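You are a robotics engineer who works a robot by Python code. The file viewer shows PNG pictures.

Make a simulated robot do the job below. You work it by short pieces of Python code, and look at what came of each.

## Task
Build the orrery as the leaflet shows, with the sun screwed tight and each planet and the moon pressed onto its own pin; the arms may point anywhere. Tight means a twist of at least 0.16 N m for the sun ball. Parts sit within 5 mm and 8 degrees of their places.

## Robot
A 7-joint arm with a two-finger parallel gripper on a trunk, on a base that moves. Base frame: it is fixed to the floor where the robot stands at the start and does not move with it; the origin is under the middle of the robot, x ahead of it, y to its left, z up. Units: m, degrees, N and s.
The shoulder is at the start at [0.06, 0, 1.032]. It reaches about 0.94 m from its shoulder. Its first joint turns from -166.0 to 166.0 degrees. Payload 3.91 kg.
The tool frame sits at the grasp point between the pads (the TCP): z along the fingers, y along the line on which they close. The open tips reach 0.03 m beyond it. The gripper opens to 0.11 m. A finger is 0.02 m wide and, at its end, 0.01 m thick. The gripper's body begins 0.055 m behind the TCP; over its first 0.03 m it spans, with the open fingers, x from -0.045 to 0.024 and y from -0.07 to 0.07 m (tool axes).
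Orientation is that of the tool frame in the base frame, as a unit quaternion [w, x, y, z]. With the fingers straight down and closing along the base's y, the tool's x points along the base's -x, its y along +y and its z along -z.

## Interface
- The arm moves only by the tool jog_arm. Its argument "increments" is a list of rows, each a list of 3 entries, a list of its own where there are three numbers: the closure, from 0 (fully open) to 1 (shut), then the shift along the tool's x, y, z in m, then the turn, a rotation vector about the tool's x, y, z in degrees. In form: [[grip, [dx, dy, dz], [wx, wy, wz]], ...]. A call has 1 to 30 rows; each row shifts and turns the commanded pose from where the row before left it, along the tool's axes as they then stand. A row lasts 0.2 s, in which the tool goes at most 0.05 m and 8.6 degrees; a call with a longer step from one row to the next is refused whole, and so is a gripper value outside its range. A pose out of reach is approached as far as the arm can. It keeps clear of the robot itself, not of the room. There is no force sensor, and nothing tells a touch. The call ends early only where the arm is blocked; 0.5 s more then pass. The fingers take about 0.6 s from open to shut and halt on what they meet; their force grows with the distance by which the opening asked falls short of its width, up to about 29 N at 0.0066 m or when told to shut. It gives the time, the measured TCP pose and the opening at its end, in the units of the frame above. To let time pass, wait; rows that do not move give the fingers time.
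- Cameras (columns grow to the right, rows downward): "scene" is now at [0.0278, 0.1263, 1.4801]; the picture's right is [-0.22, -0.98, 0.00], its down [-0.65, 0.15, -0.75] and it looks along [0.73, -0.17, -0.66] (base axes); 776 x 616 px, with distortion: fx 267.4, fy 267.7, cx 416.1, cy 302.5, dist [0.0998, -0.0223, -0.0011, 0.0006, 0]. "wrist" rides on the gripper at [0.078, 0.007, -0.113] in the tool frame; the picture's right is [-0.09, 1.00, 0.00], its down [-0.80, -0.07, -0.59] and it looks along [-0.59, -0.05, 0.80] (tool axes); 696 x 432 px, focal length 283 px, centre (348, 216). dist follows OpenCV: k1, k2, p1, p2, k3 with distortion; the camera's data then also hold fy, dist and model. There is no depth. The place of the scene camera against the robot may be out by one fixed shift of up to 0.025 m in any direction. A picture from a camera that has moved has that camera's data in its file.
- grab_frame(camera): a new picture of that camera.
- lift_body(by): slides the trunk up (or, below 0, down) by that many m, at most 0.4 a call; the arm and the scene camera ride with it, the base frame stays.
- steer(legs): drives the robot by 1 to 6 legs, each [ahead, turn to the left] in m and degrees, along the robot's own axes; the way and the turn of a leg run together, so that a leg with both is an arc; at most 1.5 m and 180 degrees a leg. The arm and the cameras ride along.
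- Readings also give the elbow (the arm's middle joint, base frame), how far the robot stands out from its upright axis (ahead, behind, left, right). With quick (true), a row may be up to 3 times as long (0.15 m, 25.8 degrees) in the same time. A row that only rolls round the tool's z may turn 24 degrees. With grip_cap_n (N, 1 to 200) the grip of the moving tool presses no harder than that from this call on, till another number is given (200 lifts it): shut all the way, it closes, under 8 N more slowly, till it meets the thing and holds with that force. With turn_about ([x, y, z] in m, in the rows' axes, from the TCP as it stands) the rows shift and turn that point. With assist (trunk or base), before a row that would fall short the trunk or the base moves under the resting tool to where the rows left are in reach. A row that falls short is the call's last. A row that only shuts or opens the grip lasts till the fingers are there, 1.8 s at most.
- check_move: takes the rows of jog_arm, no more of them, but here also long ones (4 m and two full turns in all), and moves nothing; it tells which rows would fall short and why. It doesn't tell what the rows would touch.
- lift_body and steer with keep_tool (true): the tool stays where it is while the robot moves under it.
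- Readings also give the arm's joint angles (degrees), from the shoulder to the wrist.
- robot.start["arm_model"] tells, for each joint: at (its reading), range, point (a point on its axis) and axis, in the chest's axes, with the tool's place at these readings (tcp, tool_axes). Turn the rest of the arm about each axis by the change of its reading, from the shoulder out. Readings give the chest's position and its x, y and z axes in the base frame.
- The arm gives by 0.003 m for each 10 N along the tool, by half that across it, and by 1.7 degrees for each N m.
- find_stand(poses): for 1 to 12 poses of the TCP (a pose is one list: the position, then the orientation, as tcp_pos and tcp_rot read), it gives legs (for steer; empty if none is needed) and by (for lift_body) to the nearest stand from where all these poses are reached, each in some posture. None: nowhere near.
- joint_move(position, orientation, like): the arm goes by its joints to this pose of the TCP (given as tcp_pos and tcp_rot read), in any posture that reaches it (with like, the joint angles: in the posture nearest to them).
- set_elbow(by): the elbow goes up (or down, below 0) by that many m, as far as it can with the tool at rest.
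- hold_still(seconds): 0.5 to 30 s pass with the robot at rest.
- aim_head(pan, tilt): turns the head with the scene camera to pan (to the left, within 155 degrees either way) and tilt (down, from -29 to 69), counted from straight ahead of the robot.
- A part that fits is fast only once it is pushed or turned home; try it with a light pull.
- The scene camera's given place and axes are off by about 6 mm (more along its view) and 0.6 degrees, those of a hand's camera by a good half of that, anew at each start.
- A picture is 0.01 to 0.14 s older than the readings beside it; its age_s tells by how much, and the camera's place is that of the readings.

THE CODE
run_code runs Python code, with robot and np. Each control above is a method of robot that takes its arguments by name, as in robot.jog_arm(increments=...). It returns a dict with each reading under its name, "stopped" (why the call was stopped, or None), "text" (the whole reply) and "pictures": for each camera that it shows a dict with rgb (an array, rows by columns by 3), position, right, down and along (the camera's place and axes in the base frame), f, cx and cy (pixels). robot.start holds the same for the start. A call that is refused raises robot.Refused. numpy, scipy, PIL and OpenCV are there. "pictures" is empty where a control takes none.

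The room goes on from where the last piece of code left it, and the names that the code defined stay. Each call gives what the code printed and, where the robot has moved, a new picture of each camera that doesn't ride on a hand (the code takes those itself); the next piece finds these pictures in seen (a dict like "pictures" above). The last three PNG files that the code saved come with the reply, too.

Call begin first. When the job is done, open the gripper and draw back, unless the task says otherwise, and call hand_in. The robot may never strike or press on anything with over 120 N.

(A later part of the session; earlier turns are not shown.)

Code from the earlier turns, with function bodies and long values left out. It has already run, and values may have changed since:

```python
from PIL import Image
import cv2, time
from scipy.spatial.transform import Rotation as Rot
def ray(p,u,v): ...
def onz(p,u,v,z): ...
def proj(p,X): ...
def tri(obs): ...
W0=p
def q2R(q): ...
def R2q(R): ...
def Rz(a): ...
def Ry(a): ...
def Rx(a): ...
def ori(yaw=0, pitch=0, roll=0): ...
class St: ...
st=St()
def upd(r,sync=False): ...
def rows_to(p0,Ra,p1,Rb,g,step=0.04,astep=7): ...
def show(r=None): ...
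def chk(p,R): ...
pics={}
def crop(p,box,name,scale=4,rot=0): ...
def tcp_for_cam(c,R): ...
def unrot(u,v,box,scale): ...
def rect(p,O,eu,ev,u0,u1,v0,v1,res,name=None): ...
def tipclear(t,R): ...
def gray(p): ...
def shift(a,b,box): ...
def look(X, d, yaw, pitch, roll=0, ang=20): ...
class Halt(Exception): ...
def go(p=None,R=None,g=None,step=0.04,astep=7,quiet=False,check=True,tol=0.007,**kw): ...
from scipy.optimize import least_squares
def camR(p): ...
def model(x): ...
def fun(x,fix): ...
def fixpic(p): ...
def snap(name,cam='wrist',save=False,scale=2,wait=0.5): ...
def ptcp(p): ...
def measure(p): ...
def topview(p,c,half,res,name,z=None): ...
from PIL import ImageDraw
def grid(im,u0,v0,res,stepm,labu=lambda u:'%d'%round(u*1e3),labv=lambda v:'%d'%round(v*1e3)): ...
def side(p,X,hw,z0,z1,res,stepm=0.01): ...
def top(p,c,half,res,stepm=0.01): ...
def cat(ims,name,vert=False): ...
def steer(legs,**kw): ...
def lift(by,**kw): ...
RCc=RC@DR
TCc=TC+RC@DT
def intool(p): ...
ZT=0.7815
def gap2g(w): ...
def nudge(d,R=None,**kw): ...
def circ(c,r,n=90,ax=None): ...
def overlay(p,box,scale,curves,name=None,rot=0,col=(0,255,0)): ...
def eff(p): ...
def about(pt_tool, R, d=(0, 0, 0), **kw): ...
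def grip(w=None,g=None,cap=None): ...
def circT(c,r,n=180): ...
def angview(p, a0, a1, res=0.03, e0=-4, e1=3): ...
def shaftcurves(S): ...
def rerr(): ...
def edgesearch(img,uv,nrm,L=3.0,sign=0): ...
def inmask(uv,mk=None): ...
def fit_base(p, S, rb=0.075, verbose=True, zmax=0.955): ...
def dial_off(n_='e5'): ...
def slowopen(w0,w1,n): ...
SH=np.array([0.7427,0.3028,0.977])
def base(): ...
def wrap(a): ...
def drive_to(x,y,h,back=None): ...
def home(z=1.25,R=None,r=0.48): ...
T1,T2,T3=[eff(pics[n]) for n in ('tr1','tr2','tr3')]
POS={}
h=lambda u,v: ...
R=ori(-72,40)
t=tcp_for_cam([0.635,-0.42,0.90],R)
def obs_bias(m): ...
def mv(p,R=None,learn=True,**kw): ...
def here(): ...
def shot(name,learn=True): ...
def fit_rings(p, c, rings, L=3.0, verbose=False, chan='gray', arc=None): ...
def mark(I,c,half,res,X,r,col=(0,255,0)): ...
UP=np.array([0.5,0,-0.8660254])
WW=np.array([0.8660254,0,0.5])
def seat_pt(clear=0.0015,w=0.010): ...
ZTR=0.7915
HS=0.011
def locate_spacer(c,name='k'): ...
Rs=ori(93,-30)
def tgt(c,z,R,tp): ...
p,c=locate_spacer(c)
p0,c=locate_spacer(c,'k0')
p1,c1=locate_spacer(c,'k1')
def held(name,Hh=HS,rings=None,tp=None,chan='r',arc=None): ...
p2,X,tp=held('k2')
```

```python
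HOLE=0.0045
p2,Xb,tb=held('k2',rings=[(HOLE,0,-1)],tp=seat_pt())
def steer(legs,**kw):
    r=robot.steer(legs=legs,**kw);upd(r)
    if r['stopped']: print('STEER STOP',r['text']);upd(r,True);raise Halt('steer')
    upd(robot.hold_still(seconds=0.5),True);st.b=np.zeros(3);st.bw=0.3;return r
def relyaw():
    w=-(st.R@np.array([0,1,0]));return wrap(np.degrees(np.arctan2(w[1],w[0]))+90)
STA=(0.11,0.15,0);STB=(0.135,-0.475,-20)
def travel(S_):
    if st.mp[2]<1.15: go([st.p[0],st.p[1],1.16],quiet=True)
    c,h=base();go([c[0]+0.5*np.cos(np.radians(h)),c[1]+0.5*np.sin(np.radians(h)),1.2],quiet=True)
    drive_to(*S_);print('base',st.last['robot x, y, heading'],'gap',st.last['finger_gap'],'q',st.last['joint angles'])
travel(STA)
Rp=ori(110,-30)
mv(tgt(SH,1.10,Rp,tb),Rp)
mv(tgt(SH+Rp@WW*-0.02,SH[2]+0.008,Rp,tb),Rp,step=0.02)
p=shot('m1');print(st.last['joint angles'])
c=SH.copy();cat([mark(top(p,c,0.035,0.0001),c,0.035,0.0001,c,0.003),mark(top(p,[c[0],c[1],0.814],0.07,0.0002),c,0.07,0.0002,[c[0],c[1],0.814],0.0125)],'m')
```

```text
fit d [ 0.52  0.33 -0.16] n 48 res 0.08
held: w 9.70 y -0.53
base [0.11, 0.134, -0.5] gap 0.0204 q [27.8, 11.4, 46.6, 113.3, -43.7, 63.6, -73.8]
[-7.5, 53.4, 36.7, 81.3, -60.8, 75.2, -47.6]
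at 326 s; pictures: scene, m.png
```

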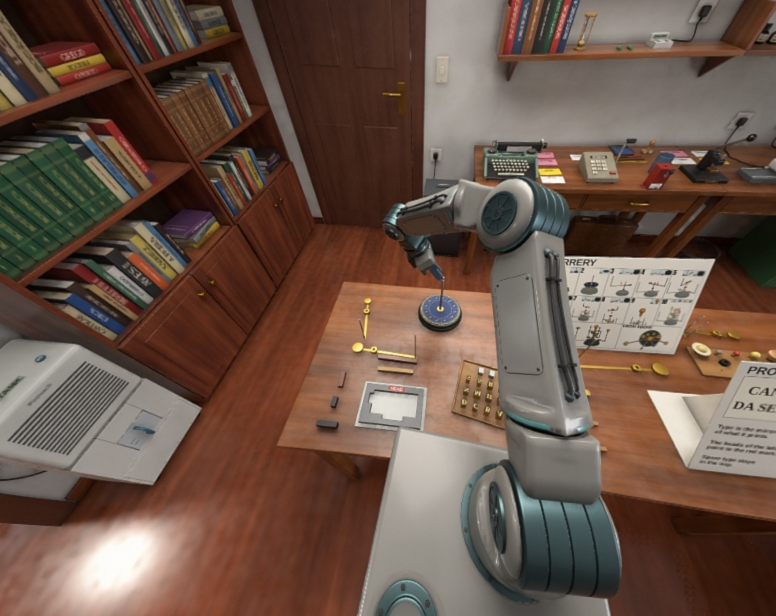

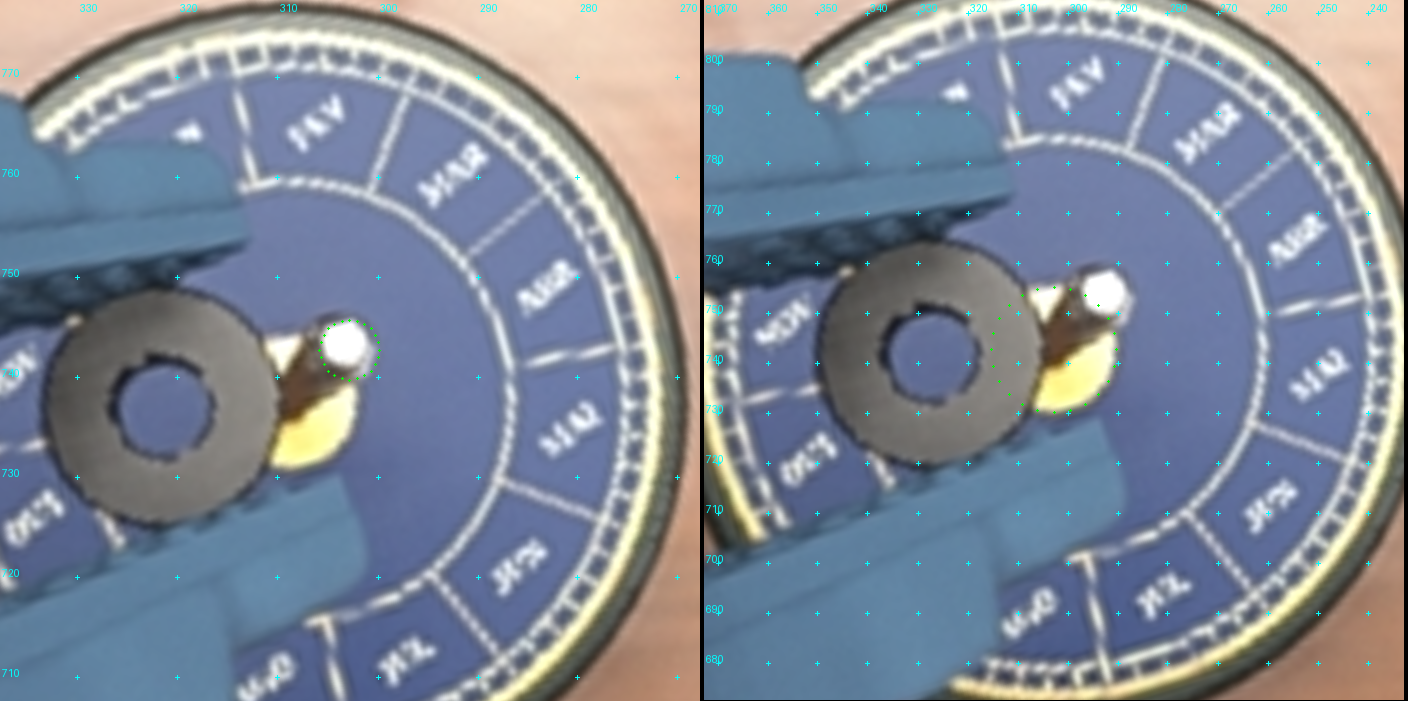

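```python
def fit_tip(p,c,z=0.977,r=0.0023,L=3): return fit_rings(p,[c[0],c[1],z],[(r,0,-1)],L=L,verbose=False,chan='gray')
def view_align(p,tb,T,half=0.014,res=0.00007):
    H=p['tcp']+p['tR']@tb;I=top(p,[H[0],H[1],H[2]],half,res,0.005)
    cpos=p['position'];Tp=cpos+(T-cpos)*(H[2]-cpos[2])/(T[2]-cpos[2])
    mark(I,H,half,res,H,HOLE);mark(I,H,half,res,Tp,0.0023,(255,0,0));return I
T=fit_tip(p,SH);print(T)
mv(tgt(T,SH[2]+0.004,Rp,tb),Rp,step=0.01)
ims=[]
for i in range(3):
    p=shot('m2');H=p['tcp']+p['tR']@tb;T=fit_tip(p,H,L=2.5);e=(T-H)[:2];print('off mm',e*1e3,'z',H[2],rerr())
    ims.append(view_align(p,tb,T))
    if np.linalg.norm(e)<0.00025: break
    nudge([*e,0])
cat(ims,'m')
```

```text
[0.7434 0.3034 0.977 ]
off mm [1.0464 1.0181] z 0.9807434034519117 [-0.0317 -0.2363 -0.2285]
off mm [-0.1106 -0.5886] z 0.9806046288089083 [-0.0317 -0.2363 -0.2285]
off mm [-0.3619  0.2409] z 0.9805275965811762 [-0.0317 -0.2363 -0.2285]
at 330 s; pictures: scene, m.png
```

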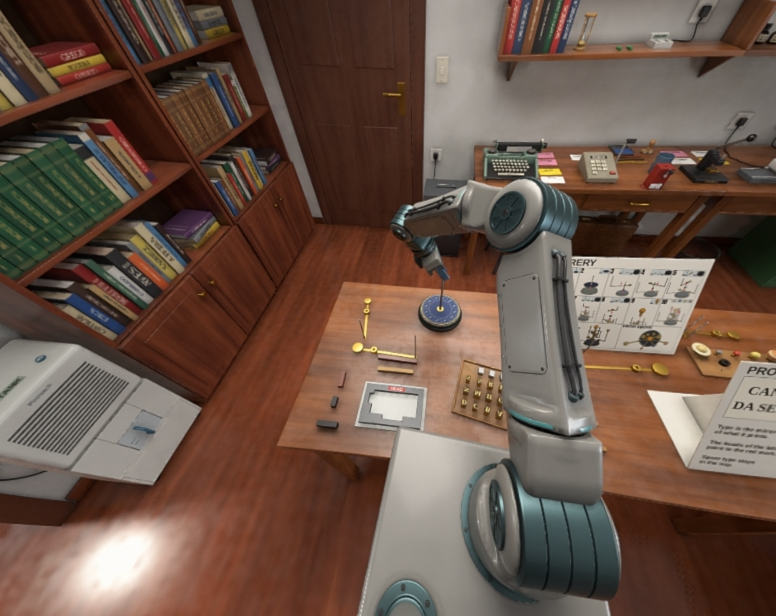

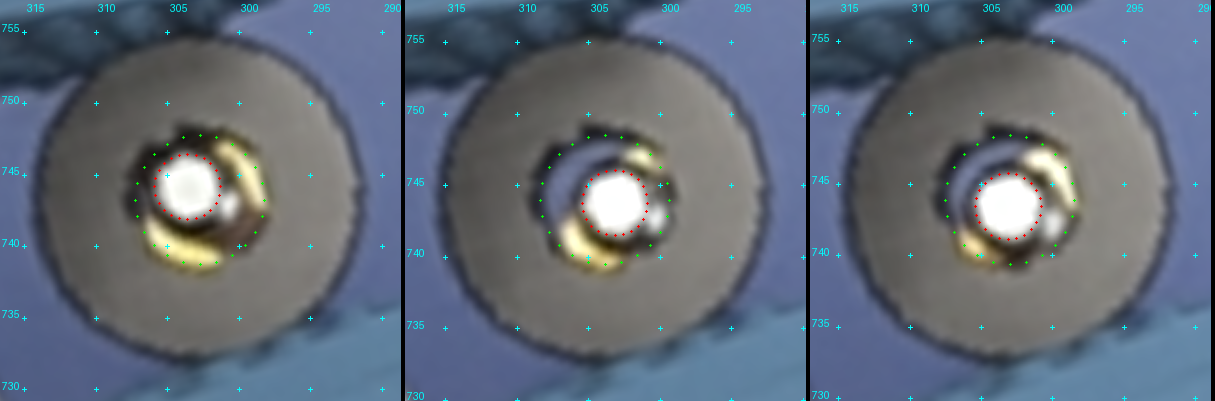

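```python
def servo(tb,n=4,tol=0.0003,gain=0.7,learn=True,ims=None):
    for i in range(n+1):
        p=shot('m2',learn);H=p['tcp']+p['tR']@tb;T=fit_tip(p,H,L=2.5);e=(T-H)[:2]
        if np.linalg.norm(e)<tol or i==n: break
        nudge([*np.clip(e*gain,-.0015,.0015),0])
    print('off',np.round(e*1e3,2),'z %.4f'%H[2],'rot',np.round(rerr(),2),'n',i)
    if ims is not None: ims.append(view_align(p,tb,T,0.012))
    return e
def zlag():
    p=snap('z');Rt=camR(p)@RCc.T;t=p['position']-Rt@TCc
    return ((t+st.mp)/2-here())[2]
def down_to(z,tb,step=0.004,learn=False):
    H=here()+st.R@tb;go(st.p+[0,0,z-H[2]],step=step,quiet=True)
ims=[]
down_to(0.968,tb);servo(tb,ims=ims)
down_to(0.961,tb,0.002);print('lag',zlag(),rerr());servo(tb,0,learn=False,ims=ims)
cat(ims,'m')
```

```text
off [-0.8   0.71] z 0.9675 rot [-0.03 -0.24 -0.23] n 4
lag 0.0003573242477324934 [ 0.0833 -0.2829 -0.295 ]
off [-0.51 -0.04] z 0.9614 rot [ 0.08 -0.28 -0.3 ] n 0
at 337 s; pictures: scene, m.png
```

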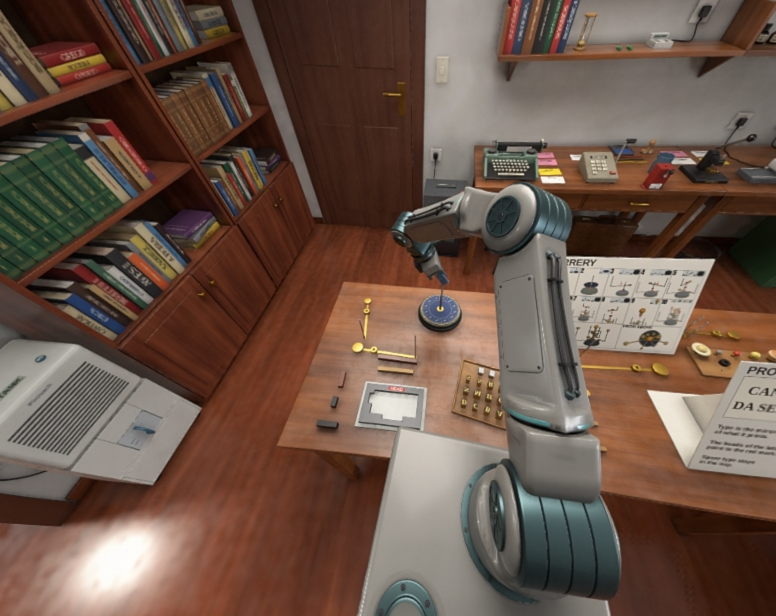

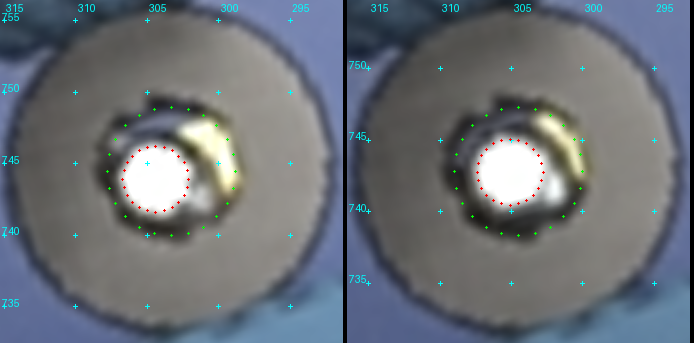

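```python
ims=[]
for z in (0.955,0.94,0.92,0.90,0.88,0.86):
    down_to(z,tb,0.005);lag=zlag();print('lag %.4f'%lag,end=' ');e=servo(tb,0,learn=False,ims=ims)
    if lag>0.003: break
    nudge([*np.clip(e*0.8,-.001,.001),0])
cat(ims,'m')
```

```text
lag 0.0016 off [-0.49 -0.21] z 0.9565 rot [-0.1  -0.33 -0.25] n 0
lag 0.0004 off [-0.12  0.21] z 0.9403 rot [ 0.15 -0.36 -0.18] n 0
lag -0.0005 off [-0.48 -0.32] z 0.9195 rot [-0.01 -0.22 -0.32] n 0
lag 0.0004 off [-0.36 -0.39] z 0.9004 rot [-0.01 -0.22 -0.32] n 0
lag 0.0010 off [ 0.14 -0.19] z 0.8810 rot [ 0.08 -0.28 -0.3 ] n 0
lag 0.0010 off [ 0.11 -0.05] z 0.8610 rot [ 0.08 -0.28 -0.3 ] n 0
at 351 s; pictures: scene
```

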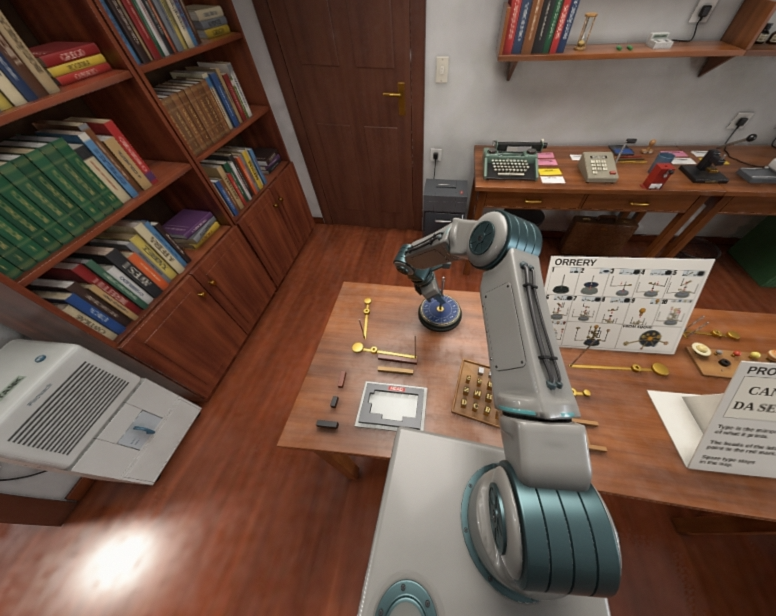

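```python
down_to(0.84,tb,0.005);print(zlag(),rerr())
down_to(0.821,tb,0.004);print(zlag(),rerr())
a=snap('m3')
grip(0.036)
nudge([0,0,0.05],step=0.015);b_=snap('m4')
nudge([0,0,0.15],step=0.025)
cat([overlay(q,(230,60,470,280),2.5,[]) for q in (a,b_)],'m')
```

```text
-5.054517301394945e-05 [ 0.0833 -0.2829 -0.295 ]
5.784374965966954e-05 [ 0.0833 -0.2829 -0.295 ]
gap 0.0363
at 360 s; pictures: scene, m.png
```

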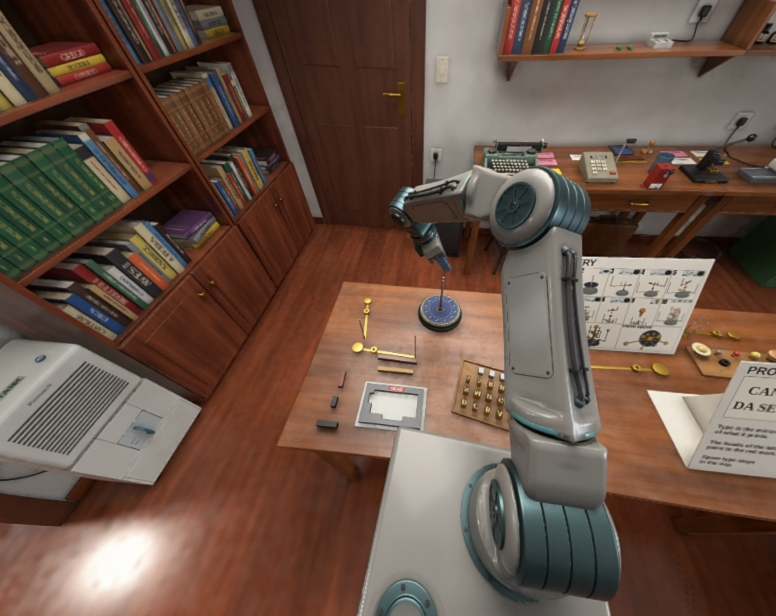

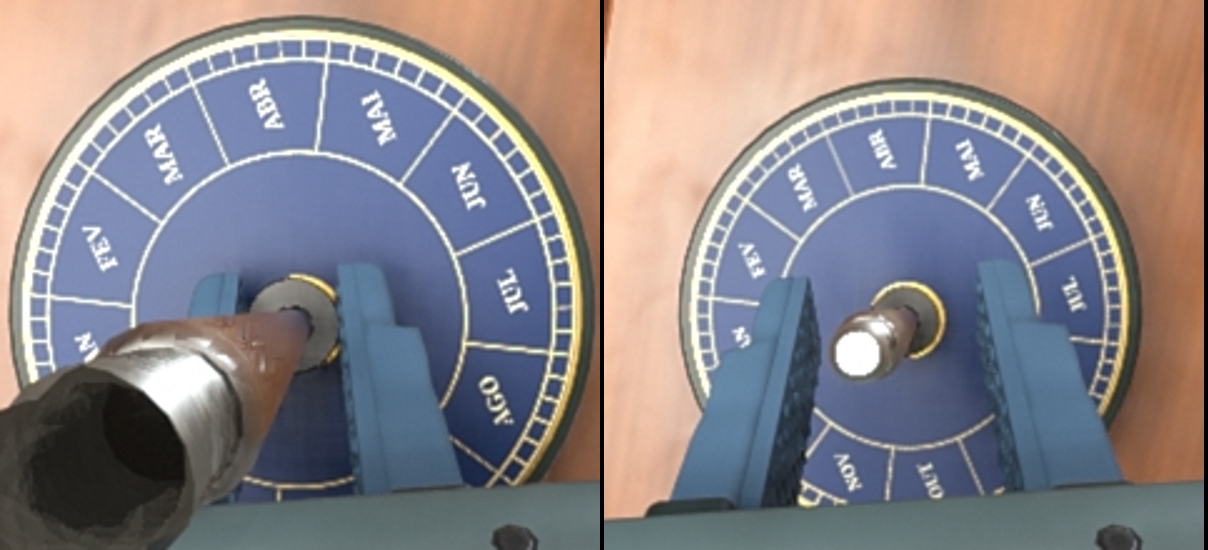

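```python
C=lambda i:pics['c%d'%i]
hM=onz(pics['l1'],*unrot(1128,418,(100,0,600,220),3),0.7945);print(hM)
print('mercury hub',tri([(pics['l1'],*unrot(1128,418,(100,0,600,220),3)),(fixpic(W0),627,148)]))
print('earth hub',tri([(eff(pics['tr6']),*unrot(169,202,(150,0,550,200),3.5)),(T1,*h(771,331)),(T2,*h(946,259)),(T3,*h(848,197))]))
ims=[side(eff(pics['tr6']),POS['hubE'],0.025,0.77,0.81,0.00012,0.005),side(pics['l1'],hM,0.025,0.77,0.81,0.00012,0.005)]
cat(ims,'m')
a=top(pics['w1'],[0.635,-0.25,0.79],0.14,0.0005,0.02);b_=top(pics['s1'],[0.63,0.5,0.79],0.16,0.0005,0.02)
cat([a,b_],'m2')
```

```text
[0.3142 0.0126 0.7945]
mercury hub (array([0.316 , 0.0168, 0.7962]), [0.0008015811312456104, 0.0008015811312456891])
earth hub (array([ 0.8132, -0.5901,  0.7955]), [0.0008422028670146773, 0.0011632640697580377, 0.0006607360660887482, 0.0007308587126547374])
at 360 s; pictures: m.png, m2.png
```

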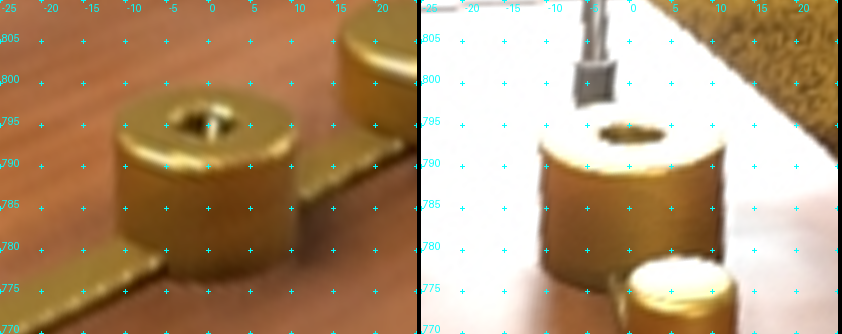

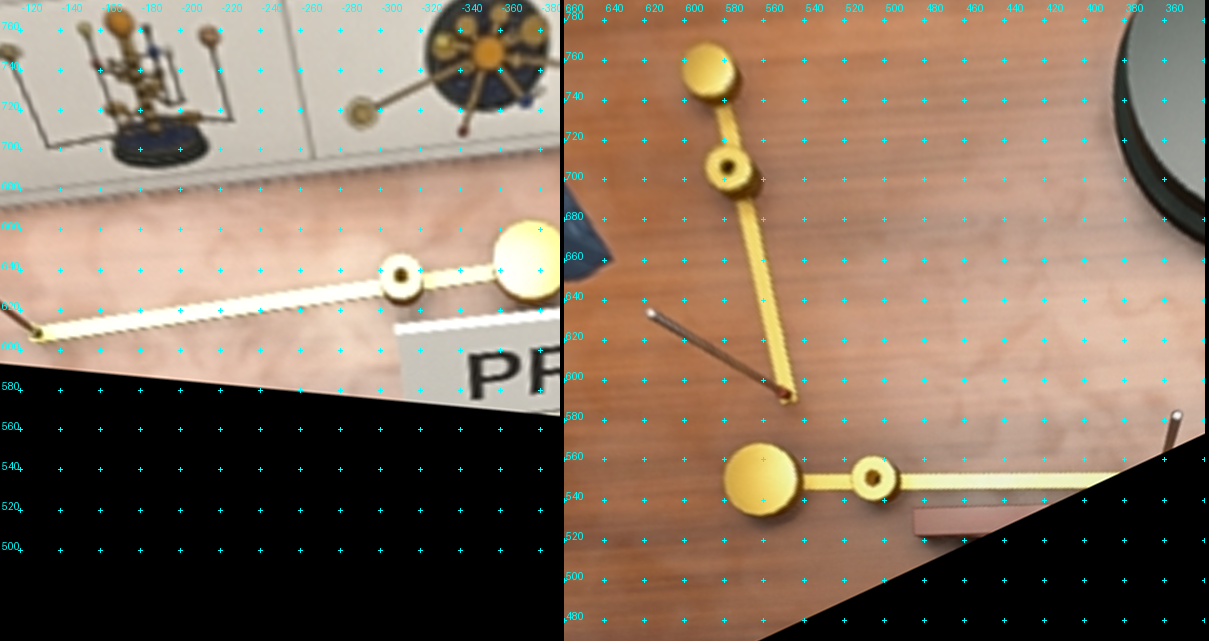

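```python
HH=0.014
go([0.66,0.25,1.16],ori(60,0),quiet=True,astep=8)
go([0.62,0.2,1.18],ori(-60,0),quiet=True,astep=8)
travel((0.125,-0.22,-10))
Ra=ori(-81,-30);c=np.array([0.637,-0.310,ZT+HH])
mv(tgt(c,1.10,Ra,seat_pt()),Ra,g=gap2g(0.036))
mv(tgt(c,ZT+0.06,Ra,seat_pt()),step=0.03);print(st.last['joint angles'],st.last['elbow'])
p=shot('k');c=fit_rings(p,c,[(HOLE,0,1)],L=5,verbose=True);print(c)
mark(mark(top(p,c,0.08,0.0002),c,0.08,0.0002,c,0.011),c,0.08,0.0002,c,HOLE).save('m.png')
```

```text
base [0.1139, -0.2157, -10.1] gap 0.0363 q [18.9, 11.1, 21.2, 104.8, -4.1, 64.8, 63.2]
[25.6, 55.9, 17.7, 99.4, 15.3, 43.6, 44.7] [0.4542, -0.4092, 1.3388]
fit d [-2.54 -0.41 -0.49] n 48 res 0.15
[ 0.6345 -0.3104  0.7955]
at 382 s; pictures: scene, m.png
```

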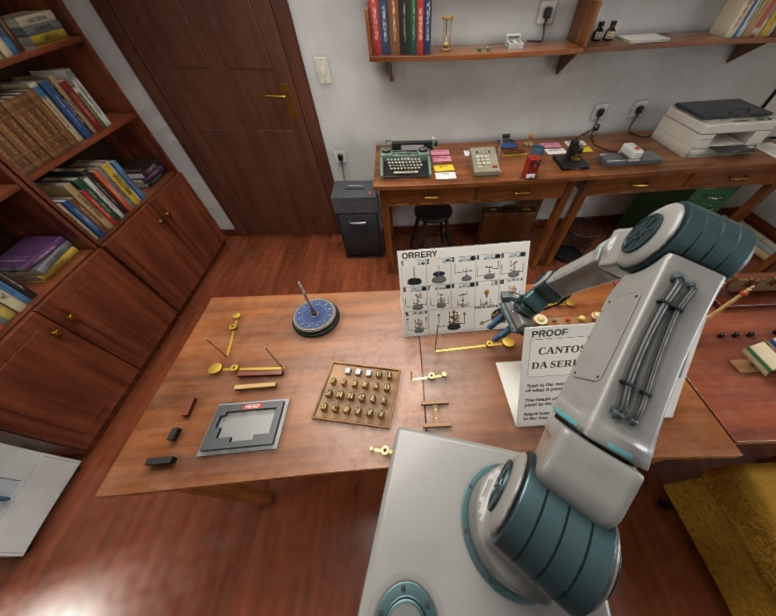

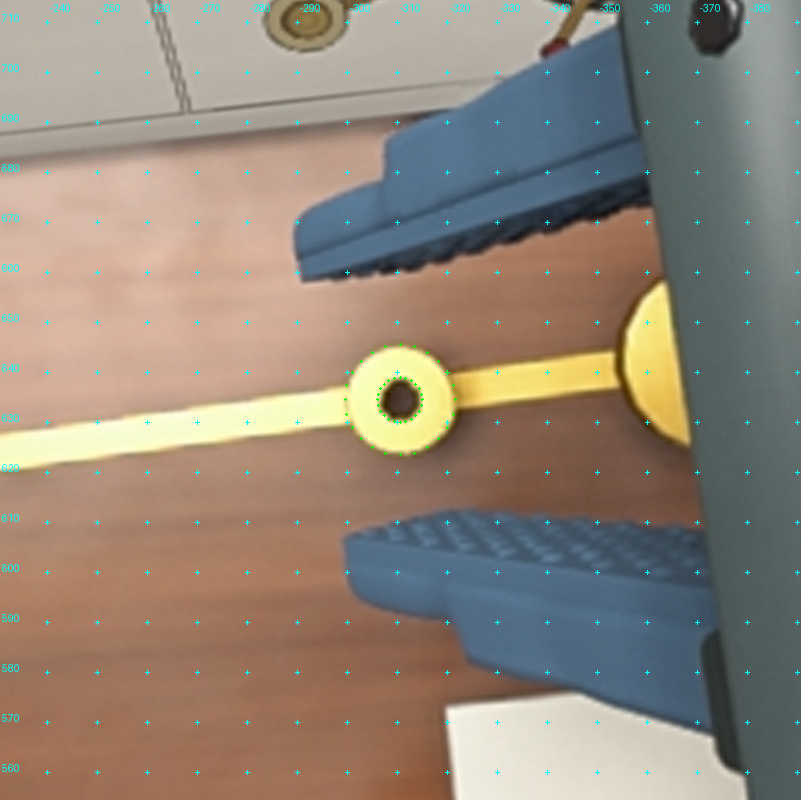

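```python
CARD=[np.array([0.527,-0.315,1.045]),np.array([0.568,-0.745,1.045])]
def segd(a0,a1,b0,b1):
    t=np.linspace(0,1,60)[:,None];A_=a0+(a1-a0)*t;B_=b0+(b1-b0)*t
    return np.linalg.norm(A_[:,None]-B_[None],axis=2).min()
def cardclear():
    w=st.mp-0.205*st.mR[:,2];return round(min(segd(np.array(st.last['elbow']),w,*CARD),segd(w,st.mp,*CARD)),3)
def pick_hub(c,R,clear=0.002):
    tp=seat_pt(clear)
    for dz in (0.022,0.007,0):
        mv(tgt(c,ZT+dz,R,tp),R,step=0.015 if dz>0.01 else 0.004);p=shot('k0');c=fit_rings(p,c,[(HOLE-0.0004,0,1)],L=3,verbose=True);print(c,'card',cardclear(),rerr())
        if cardclear()<0.055: raise Halt('card')
    grip(g=1,cap=200);p1=shot('k1');c1=fit_rings(p1,c,[(HOLE-0.0004,0,1)],L=3,verbose=True)
    mv(here()+[0,0,0.01],step=0.003);mv(here()+[0,0,0.02],step=0.01)
    p2,X,tb=held('k2',rings=[(HOLE,0,-1)],tp=tp)
    p2,X2,tt=held('k2',rings=[(0.011,0,-1)],tp=tp+UP*HH)
    cat([top(p,c,0.022,0.0001),top(p1,c1,0.022,0.0001),mark(mark(top(p2,X2,0.022,0.0001),X2,0.022,0.0001,X2,0.011),X2,0.022,0.0001,X2,HOLE)],'m')
    cat([overlay(q,(250,0,450,280),2,[]) for q in (p1,p2)],'m2')
    return tb,tt
tb,tt=pick_hub(c,ori(-82,-30))
```

```text
fit d [-0.09 -0.16 -0.01] n 48 res 0.2
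[ 0.6344 -0.3106  0.7955] card 0.079 [-0.0363 -0.1086 -0.3184]
fit d [ 0.23 -0.51 -0.04] n 48 res 0.22
[ 0.6346 -0.3111  0.7955] card 0.072 [-0.0363 -0.1086 -0.3184]
fit d [-0.23  0.75  0.  ] n 48 res 0.22
[ 0.6344 -0.3103  0.7955] card 0.068 [-0.0363 -0.1086 -0.3184]
gap 0.0207
fit d [-0.13 -0.03 -0.01] n 48 res 0.2
fit d [-0.87  0.35 -1.35] n 6 res 0.08
held: w 10.47 y -0.81
fit d [-0.3   0.74 -0.35] n 46 res 0.17
held: w 10.77 y -0.19
at 392 s; pictures: scene, m.png, m2.png
```

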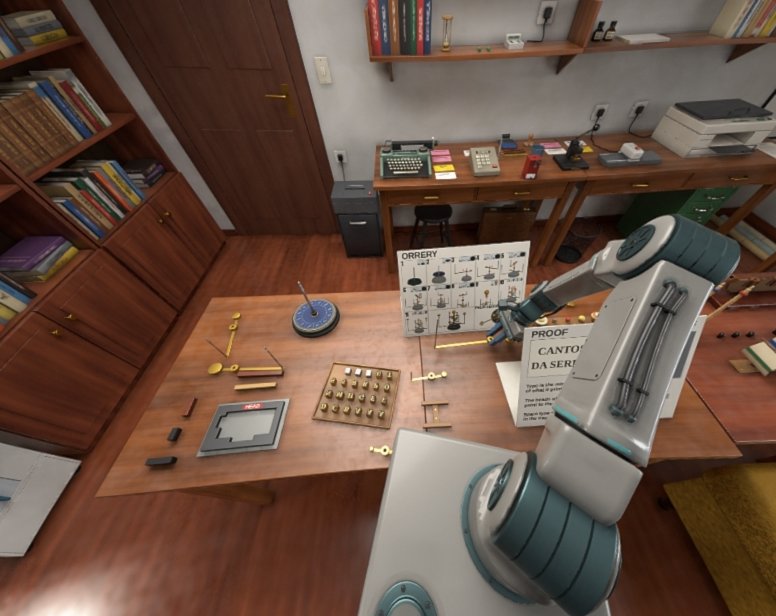

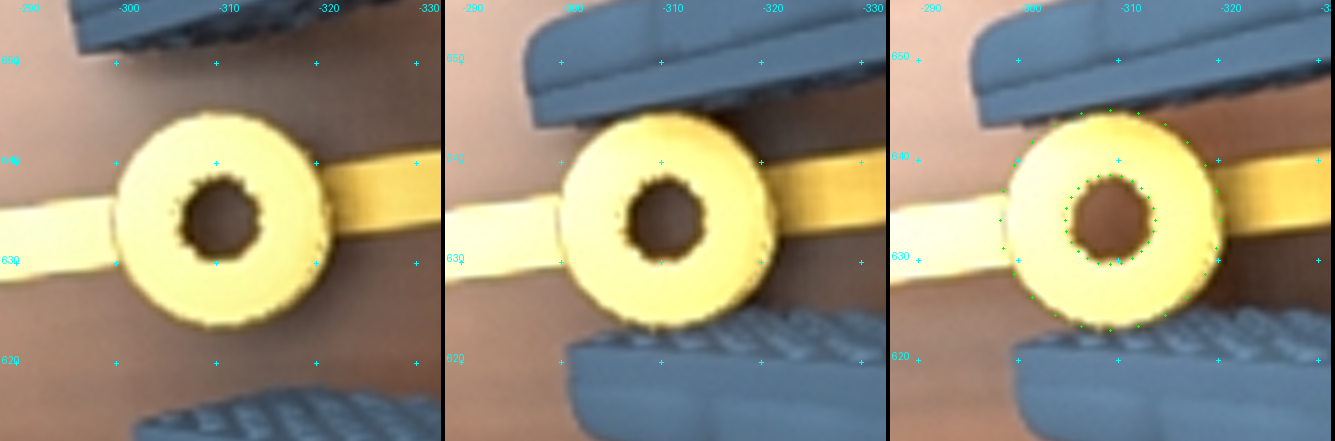

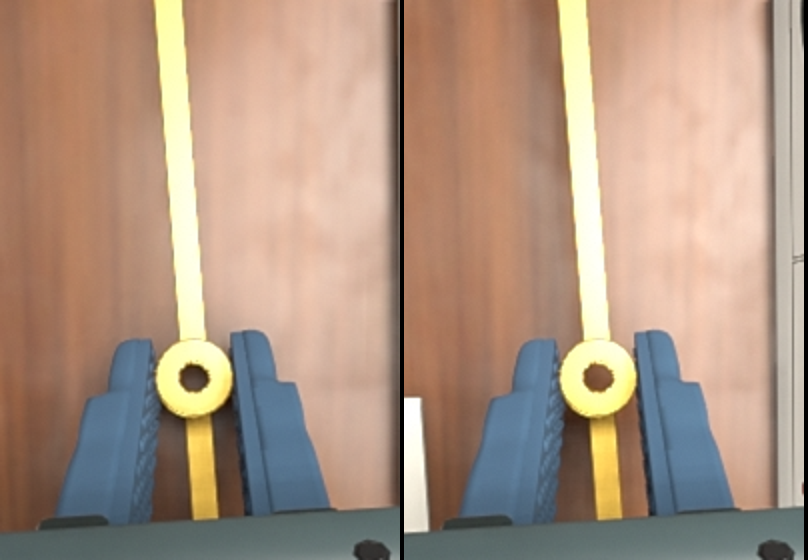

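```python
p2,X,tb=held('k2',rings=[(HOLE,0,1)],tp=seat_pt(0.002))
def turn_to(yaw,tb,astep=6):
    y0=relyaw();n=int(np.ceil(abs(yaw-y0)/45));H=here()+st.R@tb
    for y in np.linspace(y0,yaw,n+1)[1:]:
        R=ori(y,-30);mv(H-R@tb,R,astep=astep)
go(st.p+[0,0,0.30],step=0.025,quiet=True)
go([0.56,-0.22,1.15],step=0.03,quiet=True);print(relyaw())
turn_to(70,tb);print(st.last['joint angles'])
travel(STA)
def over_shaft(yaw,tb,ims):
    R=ori(yaw,-30)
    mv(tgt(SH,1.08,R,tb),R,step=0.03,astep=6)
    mv(tgt(SH+R@WW*-0.018+R@[0,0.004,0],SH[2]+0.012,R,tb),R,step=0.02)
    p=shot('m1');T=fit_tip(p,SH,L=4);print('tip',T)
    ims.append(mark(top(p,SH,0.028,0.00016),SH,0.028,0.00016,T,0.0023,(255,0,0)))
    return T
ims=[]
R=ori(80,-30)
mv(tgt(SH,1.08,R,tb),R,step=0.03,astep=6)
mv(tgt(SH,SH[2]+0.012,R,tb),R,step=0.02)
p=shot('m2');H=p['tcp']+p['tR']@tb;T=fit_tip(p,H,L=3.5);print(T,(T-H)*1e3)
cat([view_align(p,tb,T),overlay(p,(250,0,450,280),1.5,[])],'m')
```

```text
fit d [-0.87  0.35  0.03] n 48 res 0.27
held: w 10.47 y -0.81
-82.0
[14.9, 21.8, 49.9, 112.4, -37.4, 80.4, -28.3]
base [0.1034, 0.1547, -1.3] gap 0.0207 q [24.2, 20.7, 45.3, 102.6, -40.2, 82.9, -46.2]
[0.7446 0.3037 0.977 ] [ 0.3691  1.0931 -9.38  ]
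at 422 s; pictures: scene, m.png
```

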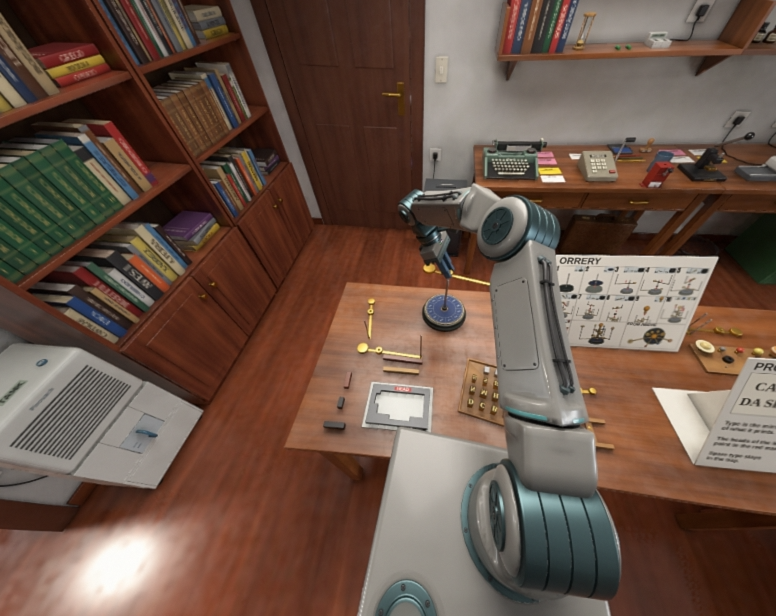

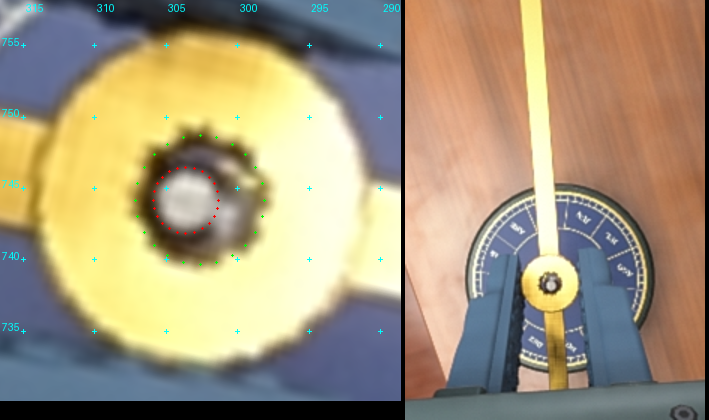

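```python
def servo(tb,n=4,tol=0.0003,gain=0.7,learn=True,ims=None):
    log=[]
    for i in range(n+1):
        p=shot('m2',learn);H=p['tcp']+p['tR']@tb;T=fit_tip(p,H,L=2.5);e=(T-H)[:2];log.append(np.round(e*1e3,2).tolist())
        if np.linalg.norm(e)<tol or i==n: break
        nudge([*np.clip(e*gain,-.0015,.0015),0])
    print('off',log,'z %.4f'%H[2],'rot',np.round(rerr(),2))
    if ims is not None: ims.append(view_align(p,tb,T,0.012,0.0001))
    return e
def enter(tb,ims):
    down_to(0.981,tb);e=servo(tb,tol=0.0005,ims=ims)
    if np.linalg.norm(e)>0.001: raise Halt('not centred')
    down_to(0.9675,tb);e=servo(tb,n=6,tol=0.00035,ims=ims)
    down_to(0.9605,tb,0.002);lag=zlag();print('lag %.4f'%lag,end=' ');servo(tb,0,learn=False,ims=ims)
    return lag
ims=[];lag=enter(tb,ims);cat(ims,'m')
```

```text
off [[-0.06, 0.91], [-0.05, 0.94], [-0.06, -0.09]] z 0.9815 rot [-0.03  0.19 -0.18]
off [[-0.06, 0.02]] z 0.9675 rot [-0.03  0.19 -0.18]
lag 0.0009 off [[-0.2, -0.17]] z 0.9614 rot [ 0.12  0.02 -0.14]
at 430 s; pictures: scene, m.png
```

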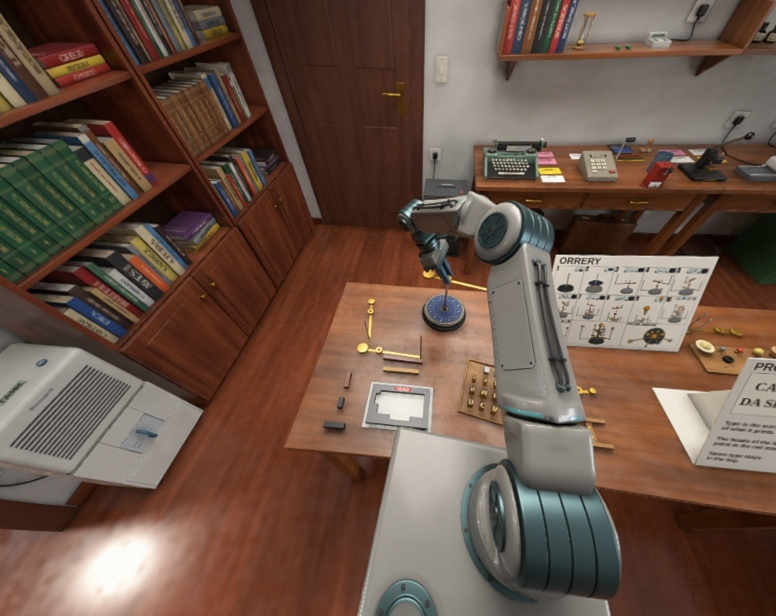

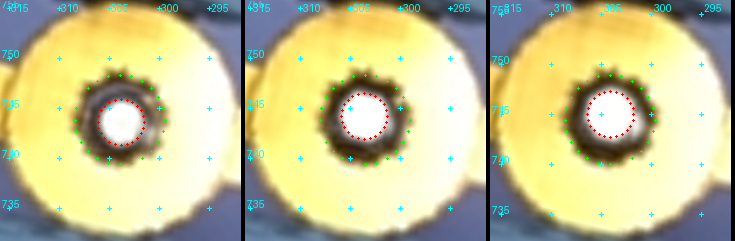

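```python
def slide(tb,zend):
    z=0.9605;zs=[];stp=0.006
    while z>zend+1e-6:
        z=max(zend,z-stp);zs.append(z);stp=0.02
    for z in zs:
        down_to(z,tb,0.005);lag=zlag()
        if z>0.85:
            p=shot('m2',False);H=p['tcp']+p['tR']@tb;T=fit_tip(p,H,L=2.5);e=(T-H)[:2]
        else: e=np.zeros(2)
        print('z %.3f lag %.1f'%(z,lag*1e3),np.round(e*1e3,2),np.round(rerr(),2))
        if lag>0.003 or abs(rerr()).max()>1.2: raise Halt('stuck')
        if z>zend and np.linalg.norm(e)>0.0003: nudge([*np.clip(e*0.8,-.001,.001),0])
def release(ims,w=0.036):
    a=snap('m3');slowopen(0.021,w,3)
    z=(here()+st.R@seat_pt())[2]
    nudge([0,0,0.03],step=0.01);b_=snap('m4')
    nudge([0,0,max(1.03-z-0.03,0.04)],step=0.025)
    ims+=[overlay(q,(250,0,450,280),1.4,[]) for q in (a,b_)]
slide(tb,0.8265);ims=[];release(ims);cat(ims,'m')
go([0.62,0.30,1.16],ori(40,0),quiet=True);go([0.58,0.24,1.10],ori(0,30),quiet=True)
p=shot('o1');crop(p,(100,0,600,260),'m2',2.4,180)
```

```text
z 0.955 lag 0.9 [-0.21 -0.08] [ 0.22  0.12 -0.19]
z 0.934 lag 0.8 [-0.19 -0.03] [ 0.03 -0.05 -0.16]
z 0.914 lag 0.3 [-0.17 -0.12] [-0.01 -0.05 -0.01]
z 0.894 lag 0.2 [-0.2  -0.05] [ 0.12  0.02 -0.14]
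z 0.874 lag -0.3 [-0.19  0.03] [ 0.04  0.11 -0.16]
z 0.854 lag 0.6 [-0.14 -0.  ] [ 0.23  0.27 -0.19]
z 0.834 lag 1.0 [0. 0.] [ 0.03 -0.05 -0.16]
z 0.827 lag 0.7 [0. 0.] [-0.11  0.12 -0.2 ]
gap 0.0358
at 457 s; pictures: scene, m.png, m2.png
```

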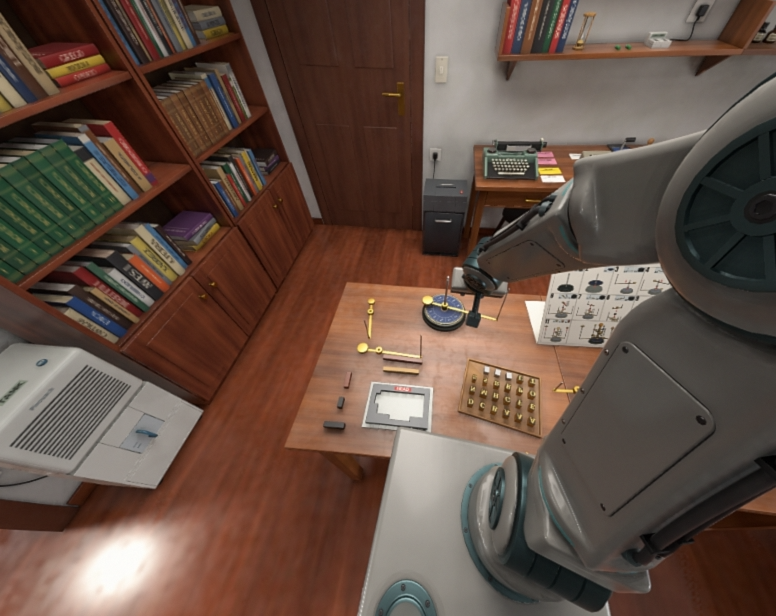

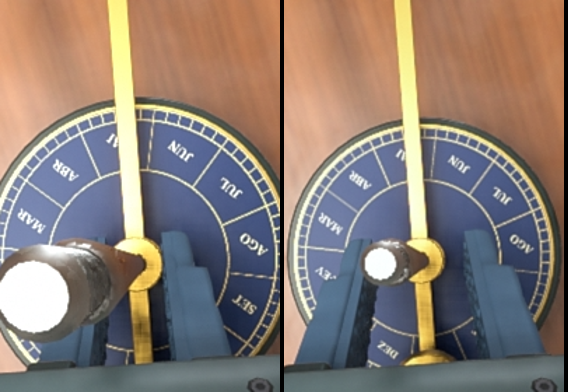

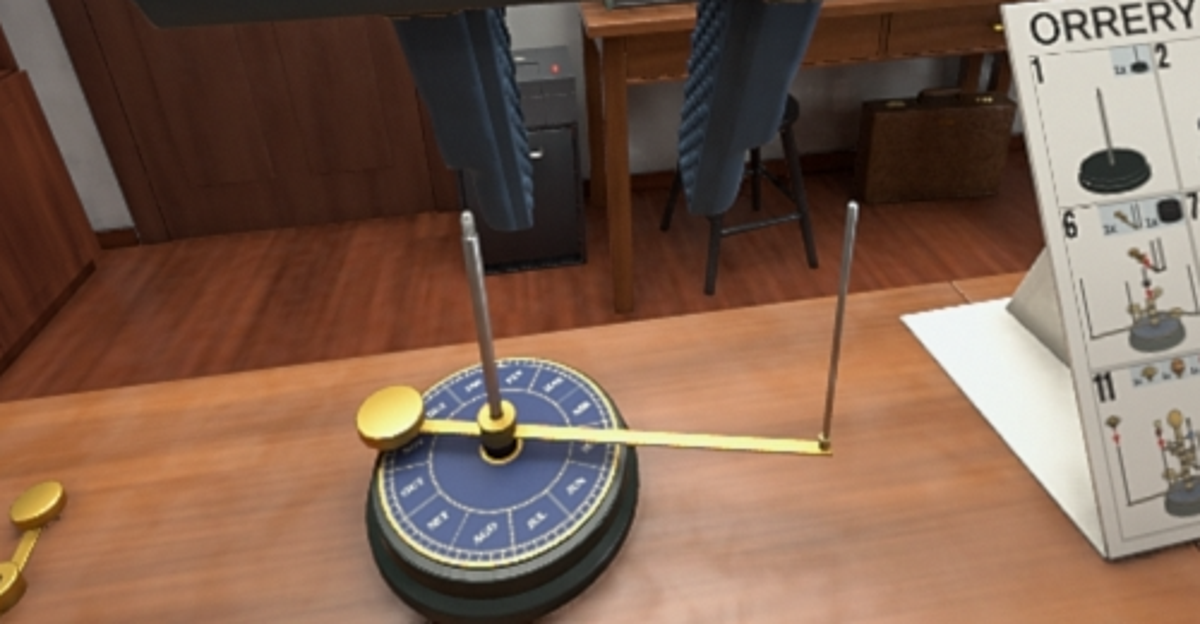

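```python
def pick_spacer(c,yaw=93,w=0.034,pitchR=None):
    R=ori(yaw,-30);tp=seat_pt();c=np.array(c,float)
    mv(tgt(c,1.12,R,tp),R,g=gap2g(w),astep=8)
    mv(tgt(c,ZTR+0.065,R,tp));p,c=locate_spacer(c);print(c,'card',cardclear())
    for dz in (0.018,0.007,0):
        mv(tgt(c,ZTR+dz,R,tp),step=0.015 if dz>0.01 else 0.004);p0,c=locate_spacer(c,'k0')
        if cardclear()<0.055: raise Halt('card')
    print(c,'card',cardclear(),rerr())
    gp=grip(g=1,cap=20)
    if not 0.019<gp<0.023: raise Halt('gap')
    mv(here()+[0,0,0.012],step=0.004);mv(here()+[0,0,0.03],step=0.02)
    p2,X,tt=held('k2');p2,Xb,tb=held('k2',rings=[(HOLE,0,-1)],tp=seat_pt())
    cat([top(p0,c,0.03,0.0002),mark(top(p2,X,0.015,0.0001),X,0.015,0.0001,X,0.011)],'m')
    return tb
def to_lean(yaw):
    # from a near-upright hand, high up, to the leaning hand
    go([st.p[0],st.p[1],max(st.p[2],1.17)],quiet=True)
    y0=relyaw();n=int(np.ceil(abs(yaw-y0)/60))
    for k,y in enumerate(np.linspace(y0,yaw,n+1)[1:]): go(None,ori(y,-30*(k+1)/n),astep=8,quiet=True)
to_lean(110)
travel(STB)
tb=pick_spacer(POS['sp3'])
```

```text
base [0.1396, -0.4761, -20.0] gap 0.0358 q [21.0, 10.1, 37.7, 113.0, -41.3, 63.0, -74.2]
fit d [ 0.19  0.14 -0.04] n 48 res 0.1
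[ 0.6785 -0.6564  0.8025] card 0.115
fit d [ 0.56 -0.89 -0.08] n 48 res 0.08
fit d [-0.59  0.44  0.04] n 48 res 0.13
fit d [0.52 0.26 0.06] n 48 res 0.1
[ 0.679  -0.6566  0.8025] card 0.093 [-0.3135 -0.1643  0.0644]
gap 0.0211
fit d [ 0.09  0.36 -0.33] n 48 res 0.09
held: w 9.64 y -0.10
fit d [ 0.39  0.52 -0.15] n 48 res 0.09
held: w 9.50 y -0.42
at 487 s; pictures: scene, m.png
```

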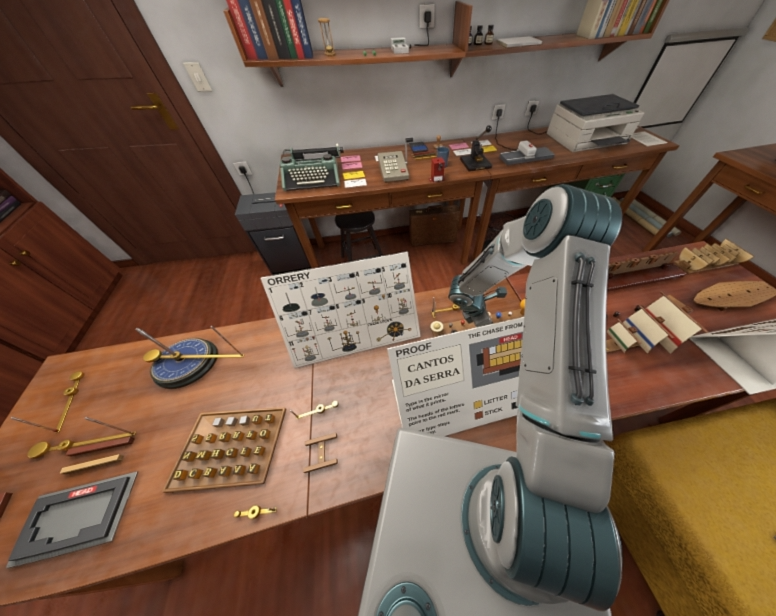

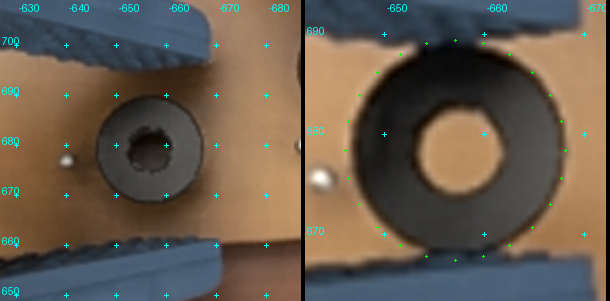

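```python
SH=np.array([0.7436,0.3034,0.977])
def fit_tip(p,c,z=0.977,r=0.0023,L=3):
    q=dict(p);m=p['rgb'][...,2];q['rgb']=np.dstack([m,m,m])
    # coarse: best bright disc with a dark surround
    res=0.0001;half=0.008
    im=rect(q,[c[0],c[1],z],[1,0,0],[0,1,0],-half,half,-half,half,res)[...,0].astype(np.float32)
    yy,xx=np.mgrid[-32:33,-32:33];rr=np.hypot(xx,yy)*res
    k=(rr<r-0.0002)/np.sum(rr<r-0.0002)-0.7*((rr>r+0.0003)&(rr<r+0.0009))/np.sum((rr>r+0.0003)&(rr<r+0.0009))
    sc=cv2.filter2D(im,-1,k.astype(np.float32));Y,X=np.mgrid[:im.shape[0],:im.shape[1]]*res-half
    sc[np.hypot(X,Y)>L*0.001]=-1e9;i=np.unravel_index(sc.argmax(),sc.shape);st.tipscore=float(sc[i])
    return fit_rings(q,[c[0]+X[i],c[1]+Y[i],z],[(r,0,-1)],L=1.5,verbose=False,chan='r')
def hover(yaw,tb,ims):
    R=ori(yaw,-30)
    mv(tgt(SH,1.08,R,tb),R,step=0.03,astep=6)
    mv(tgt(SH,SH[2]+0.03,R,tb),R,step=0.02)
    mv(tgt(SH,SH[2]+0.010,R,tb),R,step=0.01)
    p=shot('m2');H=p['tcp']+p['tR']@tb;T=fit_tip(p,H,L=3.2);print('tip',T,(T-H)*1e3,st.tipscore)
    ims.append(view_align(p,tb,T,0.012,0.0001))
    if np.linalg.norm(T-SH)>0.0028 or st.tipscore<40: cat(ims,'m');raise Halt('tip?')
    nudge([*((T-H)[:2]*0.8),0])
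def enter(tb,ims):
    down_to(0.981,tb);e=servo(tb,tol=0.0005,ims=ims)
    if np.linalg.norm(e)>0.001: cat(ims,'m');raise Halt('not centred')
    down_to(0.9725,tb);lag=zlag()
    if lag>0.0025: cat(ims,'m');raise Halt('on the tip %.4f'%lag)
    down_to(0.9675,tb);e=servo(tb,n=6,tol=0.00035,ims=ims)
    down_to(0.9605,tb,0.002);lag=zlag();print('lag %.4f'%lag,end=' ');servo(tb,0,learn=False,ims=ims)
    if lag>0.0025: cat(ims,'m');raise Halt('on the shoulder')
def place(yaw,tb,zseat):
    ims=[];hover(yaw,tb,ims);enter(tb,ims);cat(ims,'m')
    slide(tb,zseat+0.0012);ims=[];release(ims);cat(ims,'m2')
travel(STA)
place(105,tb,0.839)
```

```text
base [0.1192, 0.1575, -0.6] gap 0.0211 q [19.6, 10.1, 36.2, 112.7, -41.2, 62.3, -76.0]
tip [0.7438 0.3039 0.977 ] [  0.5687   0.6539 -10.953 ] 169.63528442382812
off [[-0.16, -0.09]] z 0.9808 rot [ 0.13 -0.15 -0.02]
off [[0.56, -0.7], [0.35, 0.29], [0.35, 0.26], [-0.77, -0.12], [-0.8, -0.08], [0.43, 0.32], [0.43, 0.36]] z 0.9682 rot [ 0.13  0.02 -0.11]
lag 0.0011 off [[0.02, 0.06]] z 0.9616 rot [ 0.13  0.02 -0.11]
z 0.955 lag 1.0 [0.33 0.14] [ 0.33 -0.02  0.11]
z 0.934 lag 0.6 [-0.04  0.33] [ 0.02 -0.06  0.03]
z 0.914 lag -0.1 [ 0.26 -0.28] [ 0.11  0.01 -0.02]
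z 0.894 lag 0.0 [-0.34 -0.15] [ 0.02 -0.06  0.03]
z 0.874 lag 1.3 [ 0.4 -0.2] [0.09 0.03 0.05]
z 0.854 lag 0.3 [-0.23 -0.31] [0.09 0.03 0.05]
z 0.840 lag 1.2 [0. 0.] [-0.09  0.16 -0.  ]
gap 0.0359
at 540 s; pictures: scene, m.png, m2.png
```

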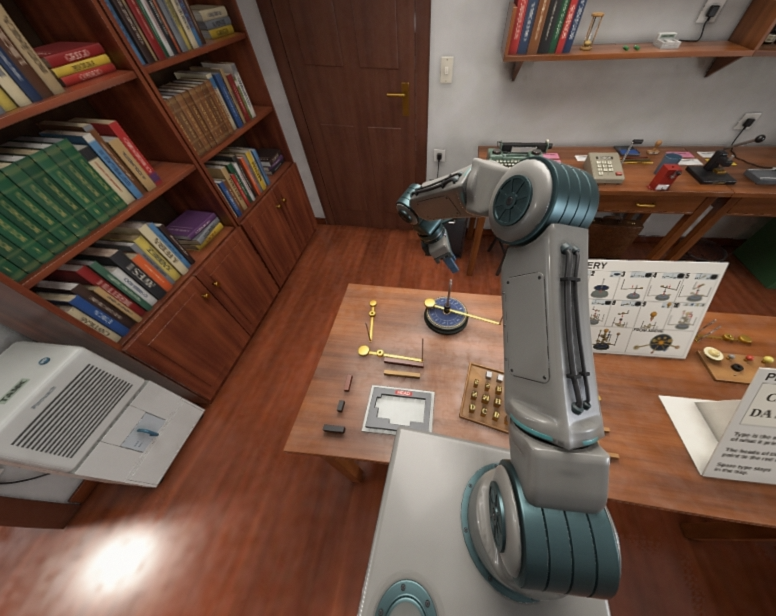

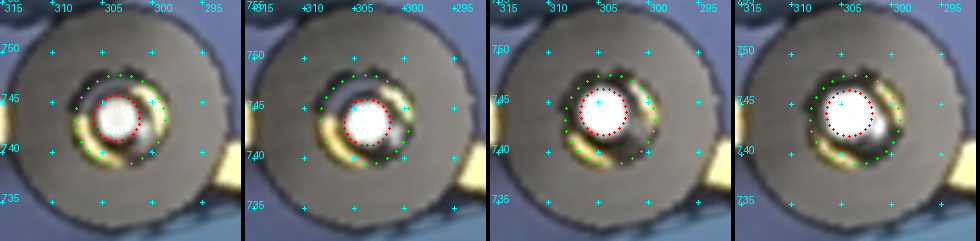

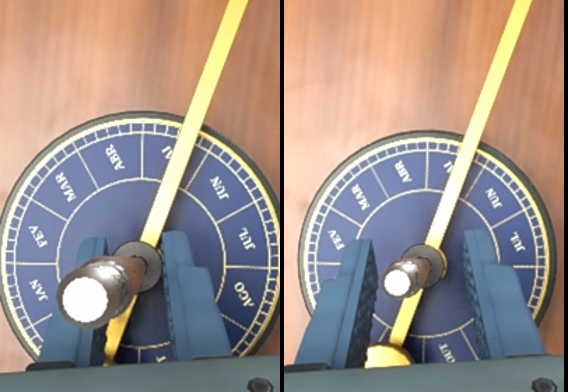

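```python
mv([0.60,0.40,1.10],ori(105,-30))
mv([0.555,0.50,1.0],ori(100,-30));J1=shot('j1')
mv([0.55,0.56,1.0],ori(100,-10));J2=shot('j2')
cat([Image.fromarray(q['rgb'][:280]).resize((1392,560),Image.BICUBIC) for q in (J1,J2)],'m',True)
```

```text
at 545 s; pictures: scene, m.png
```

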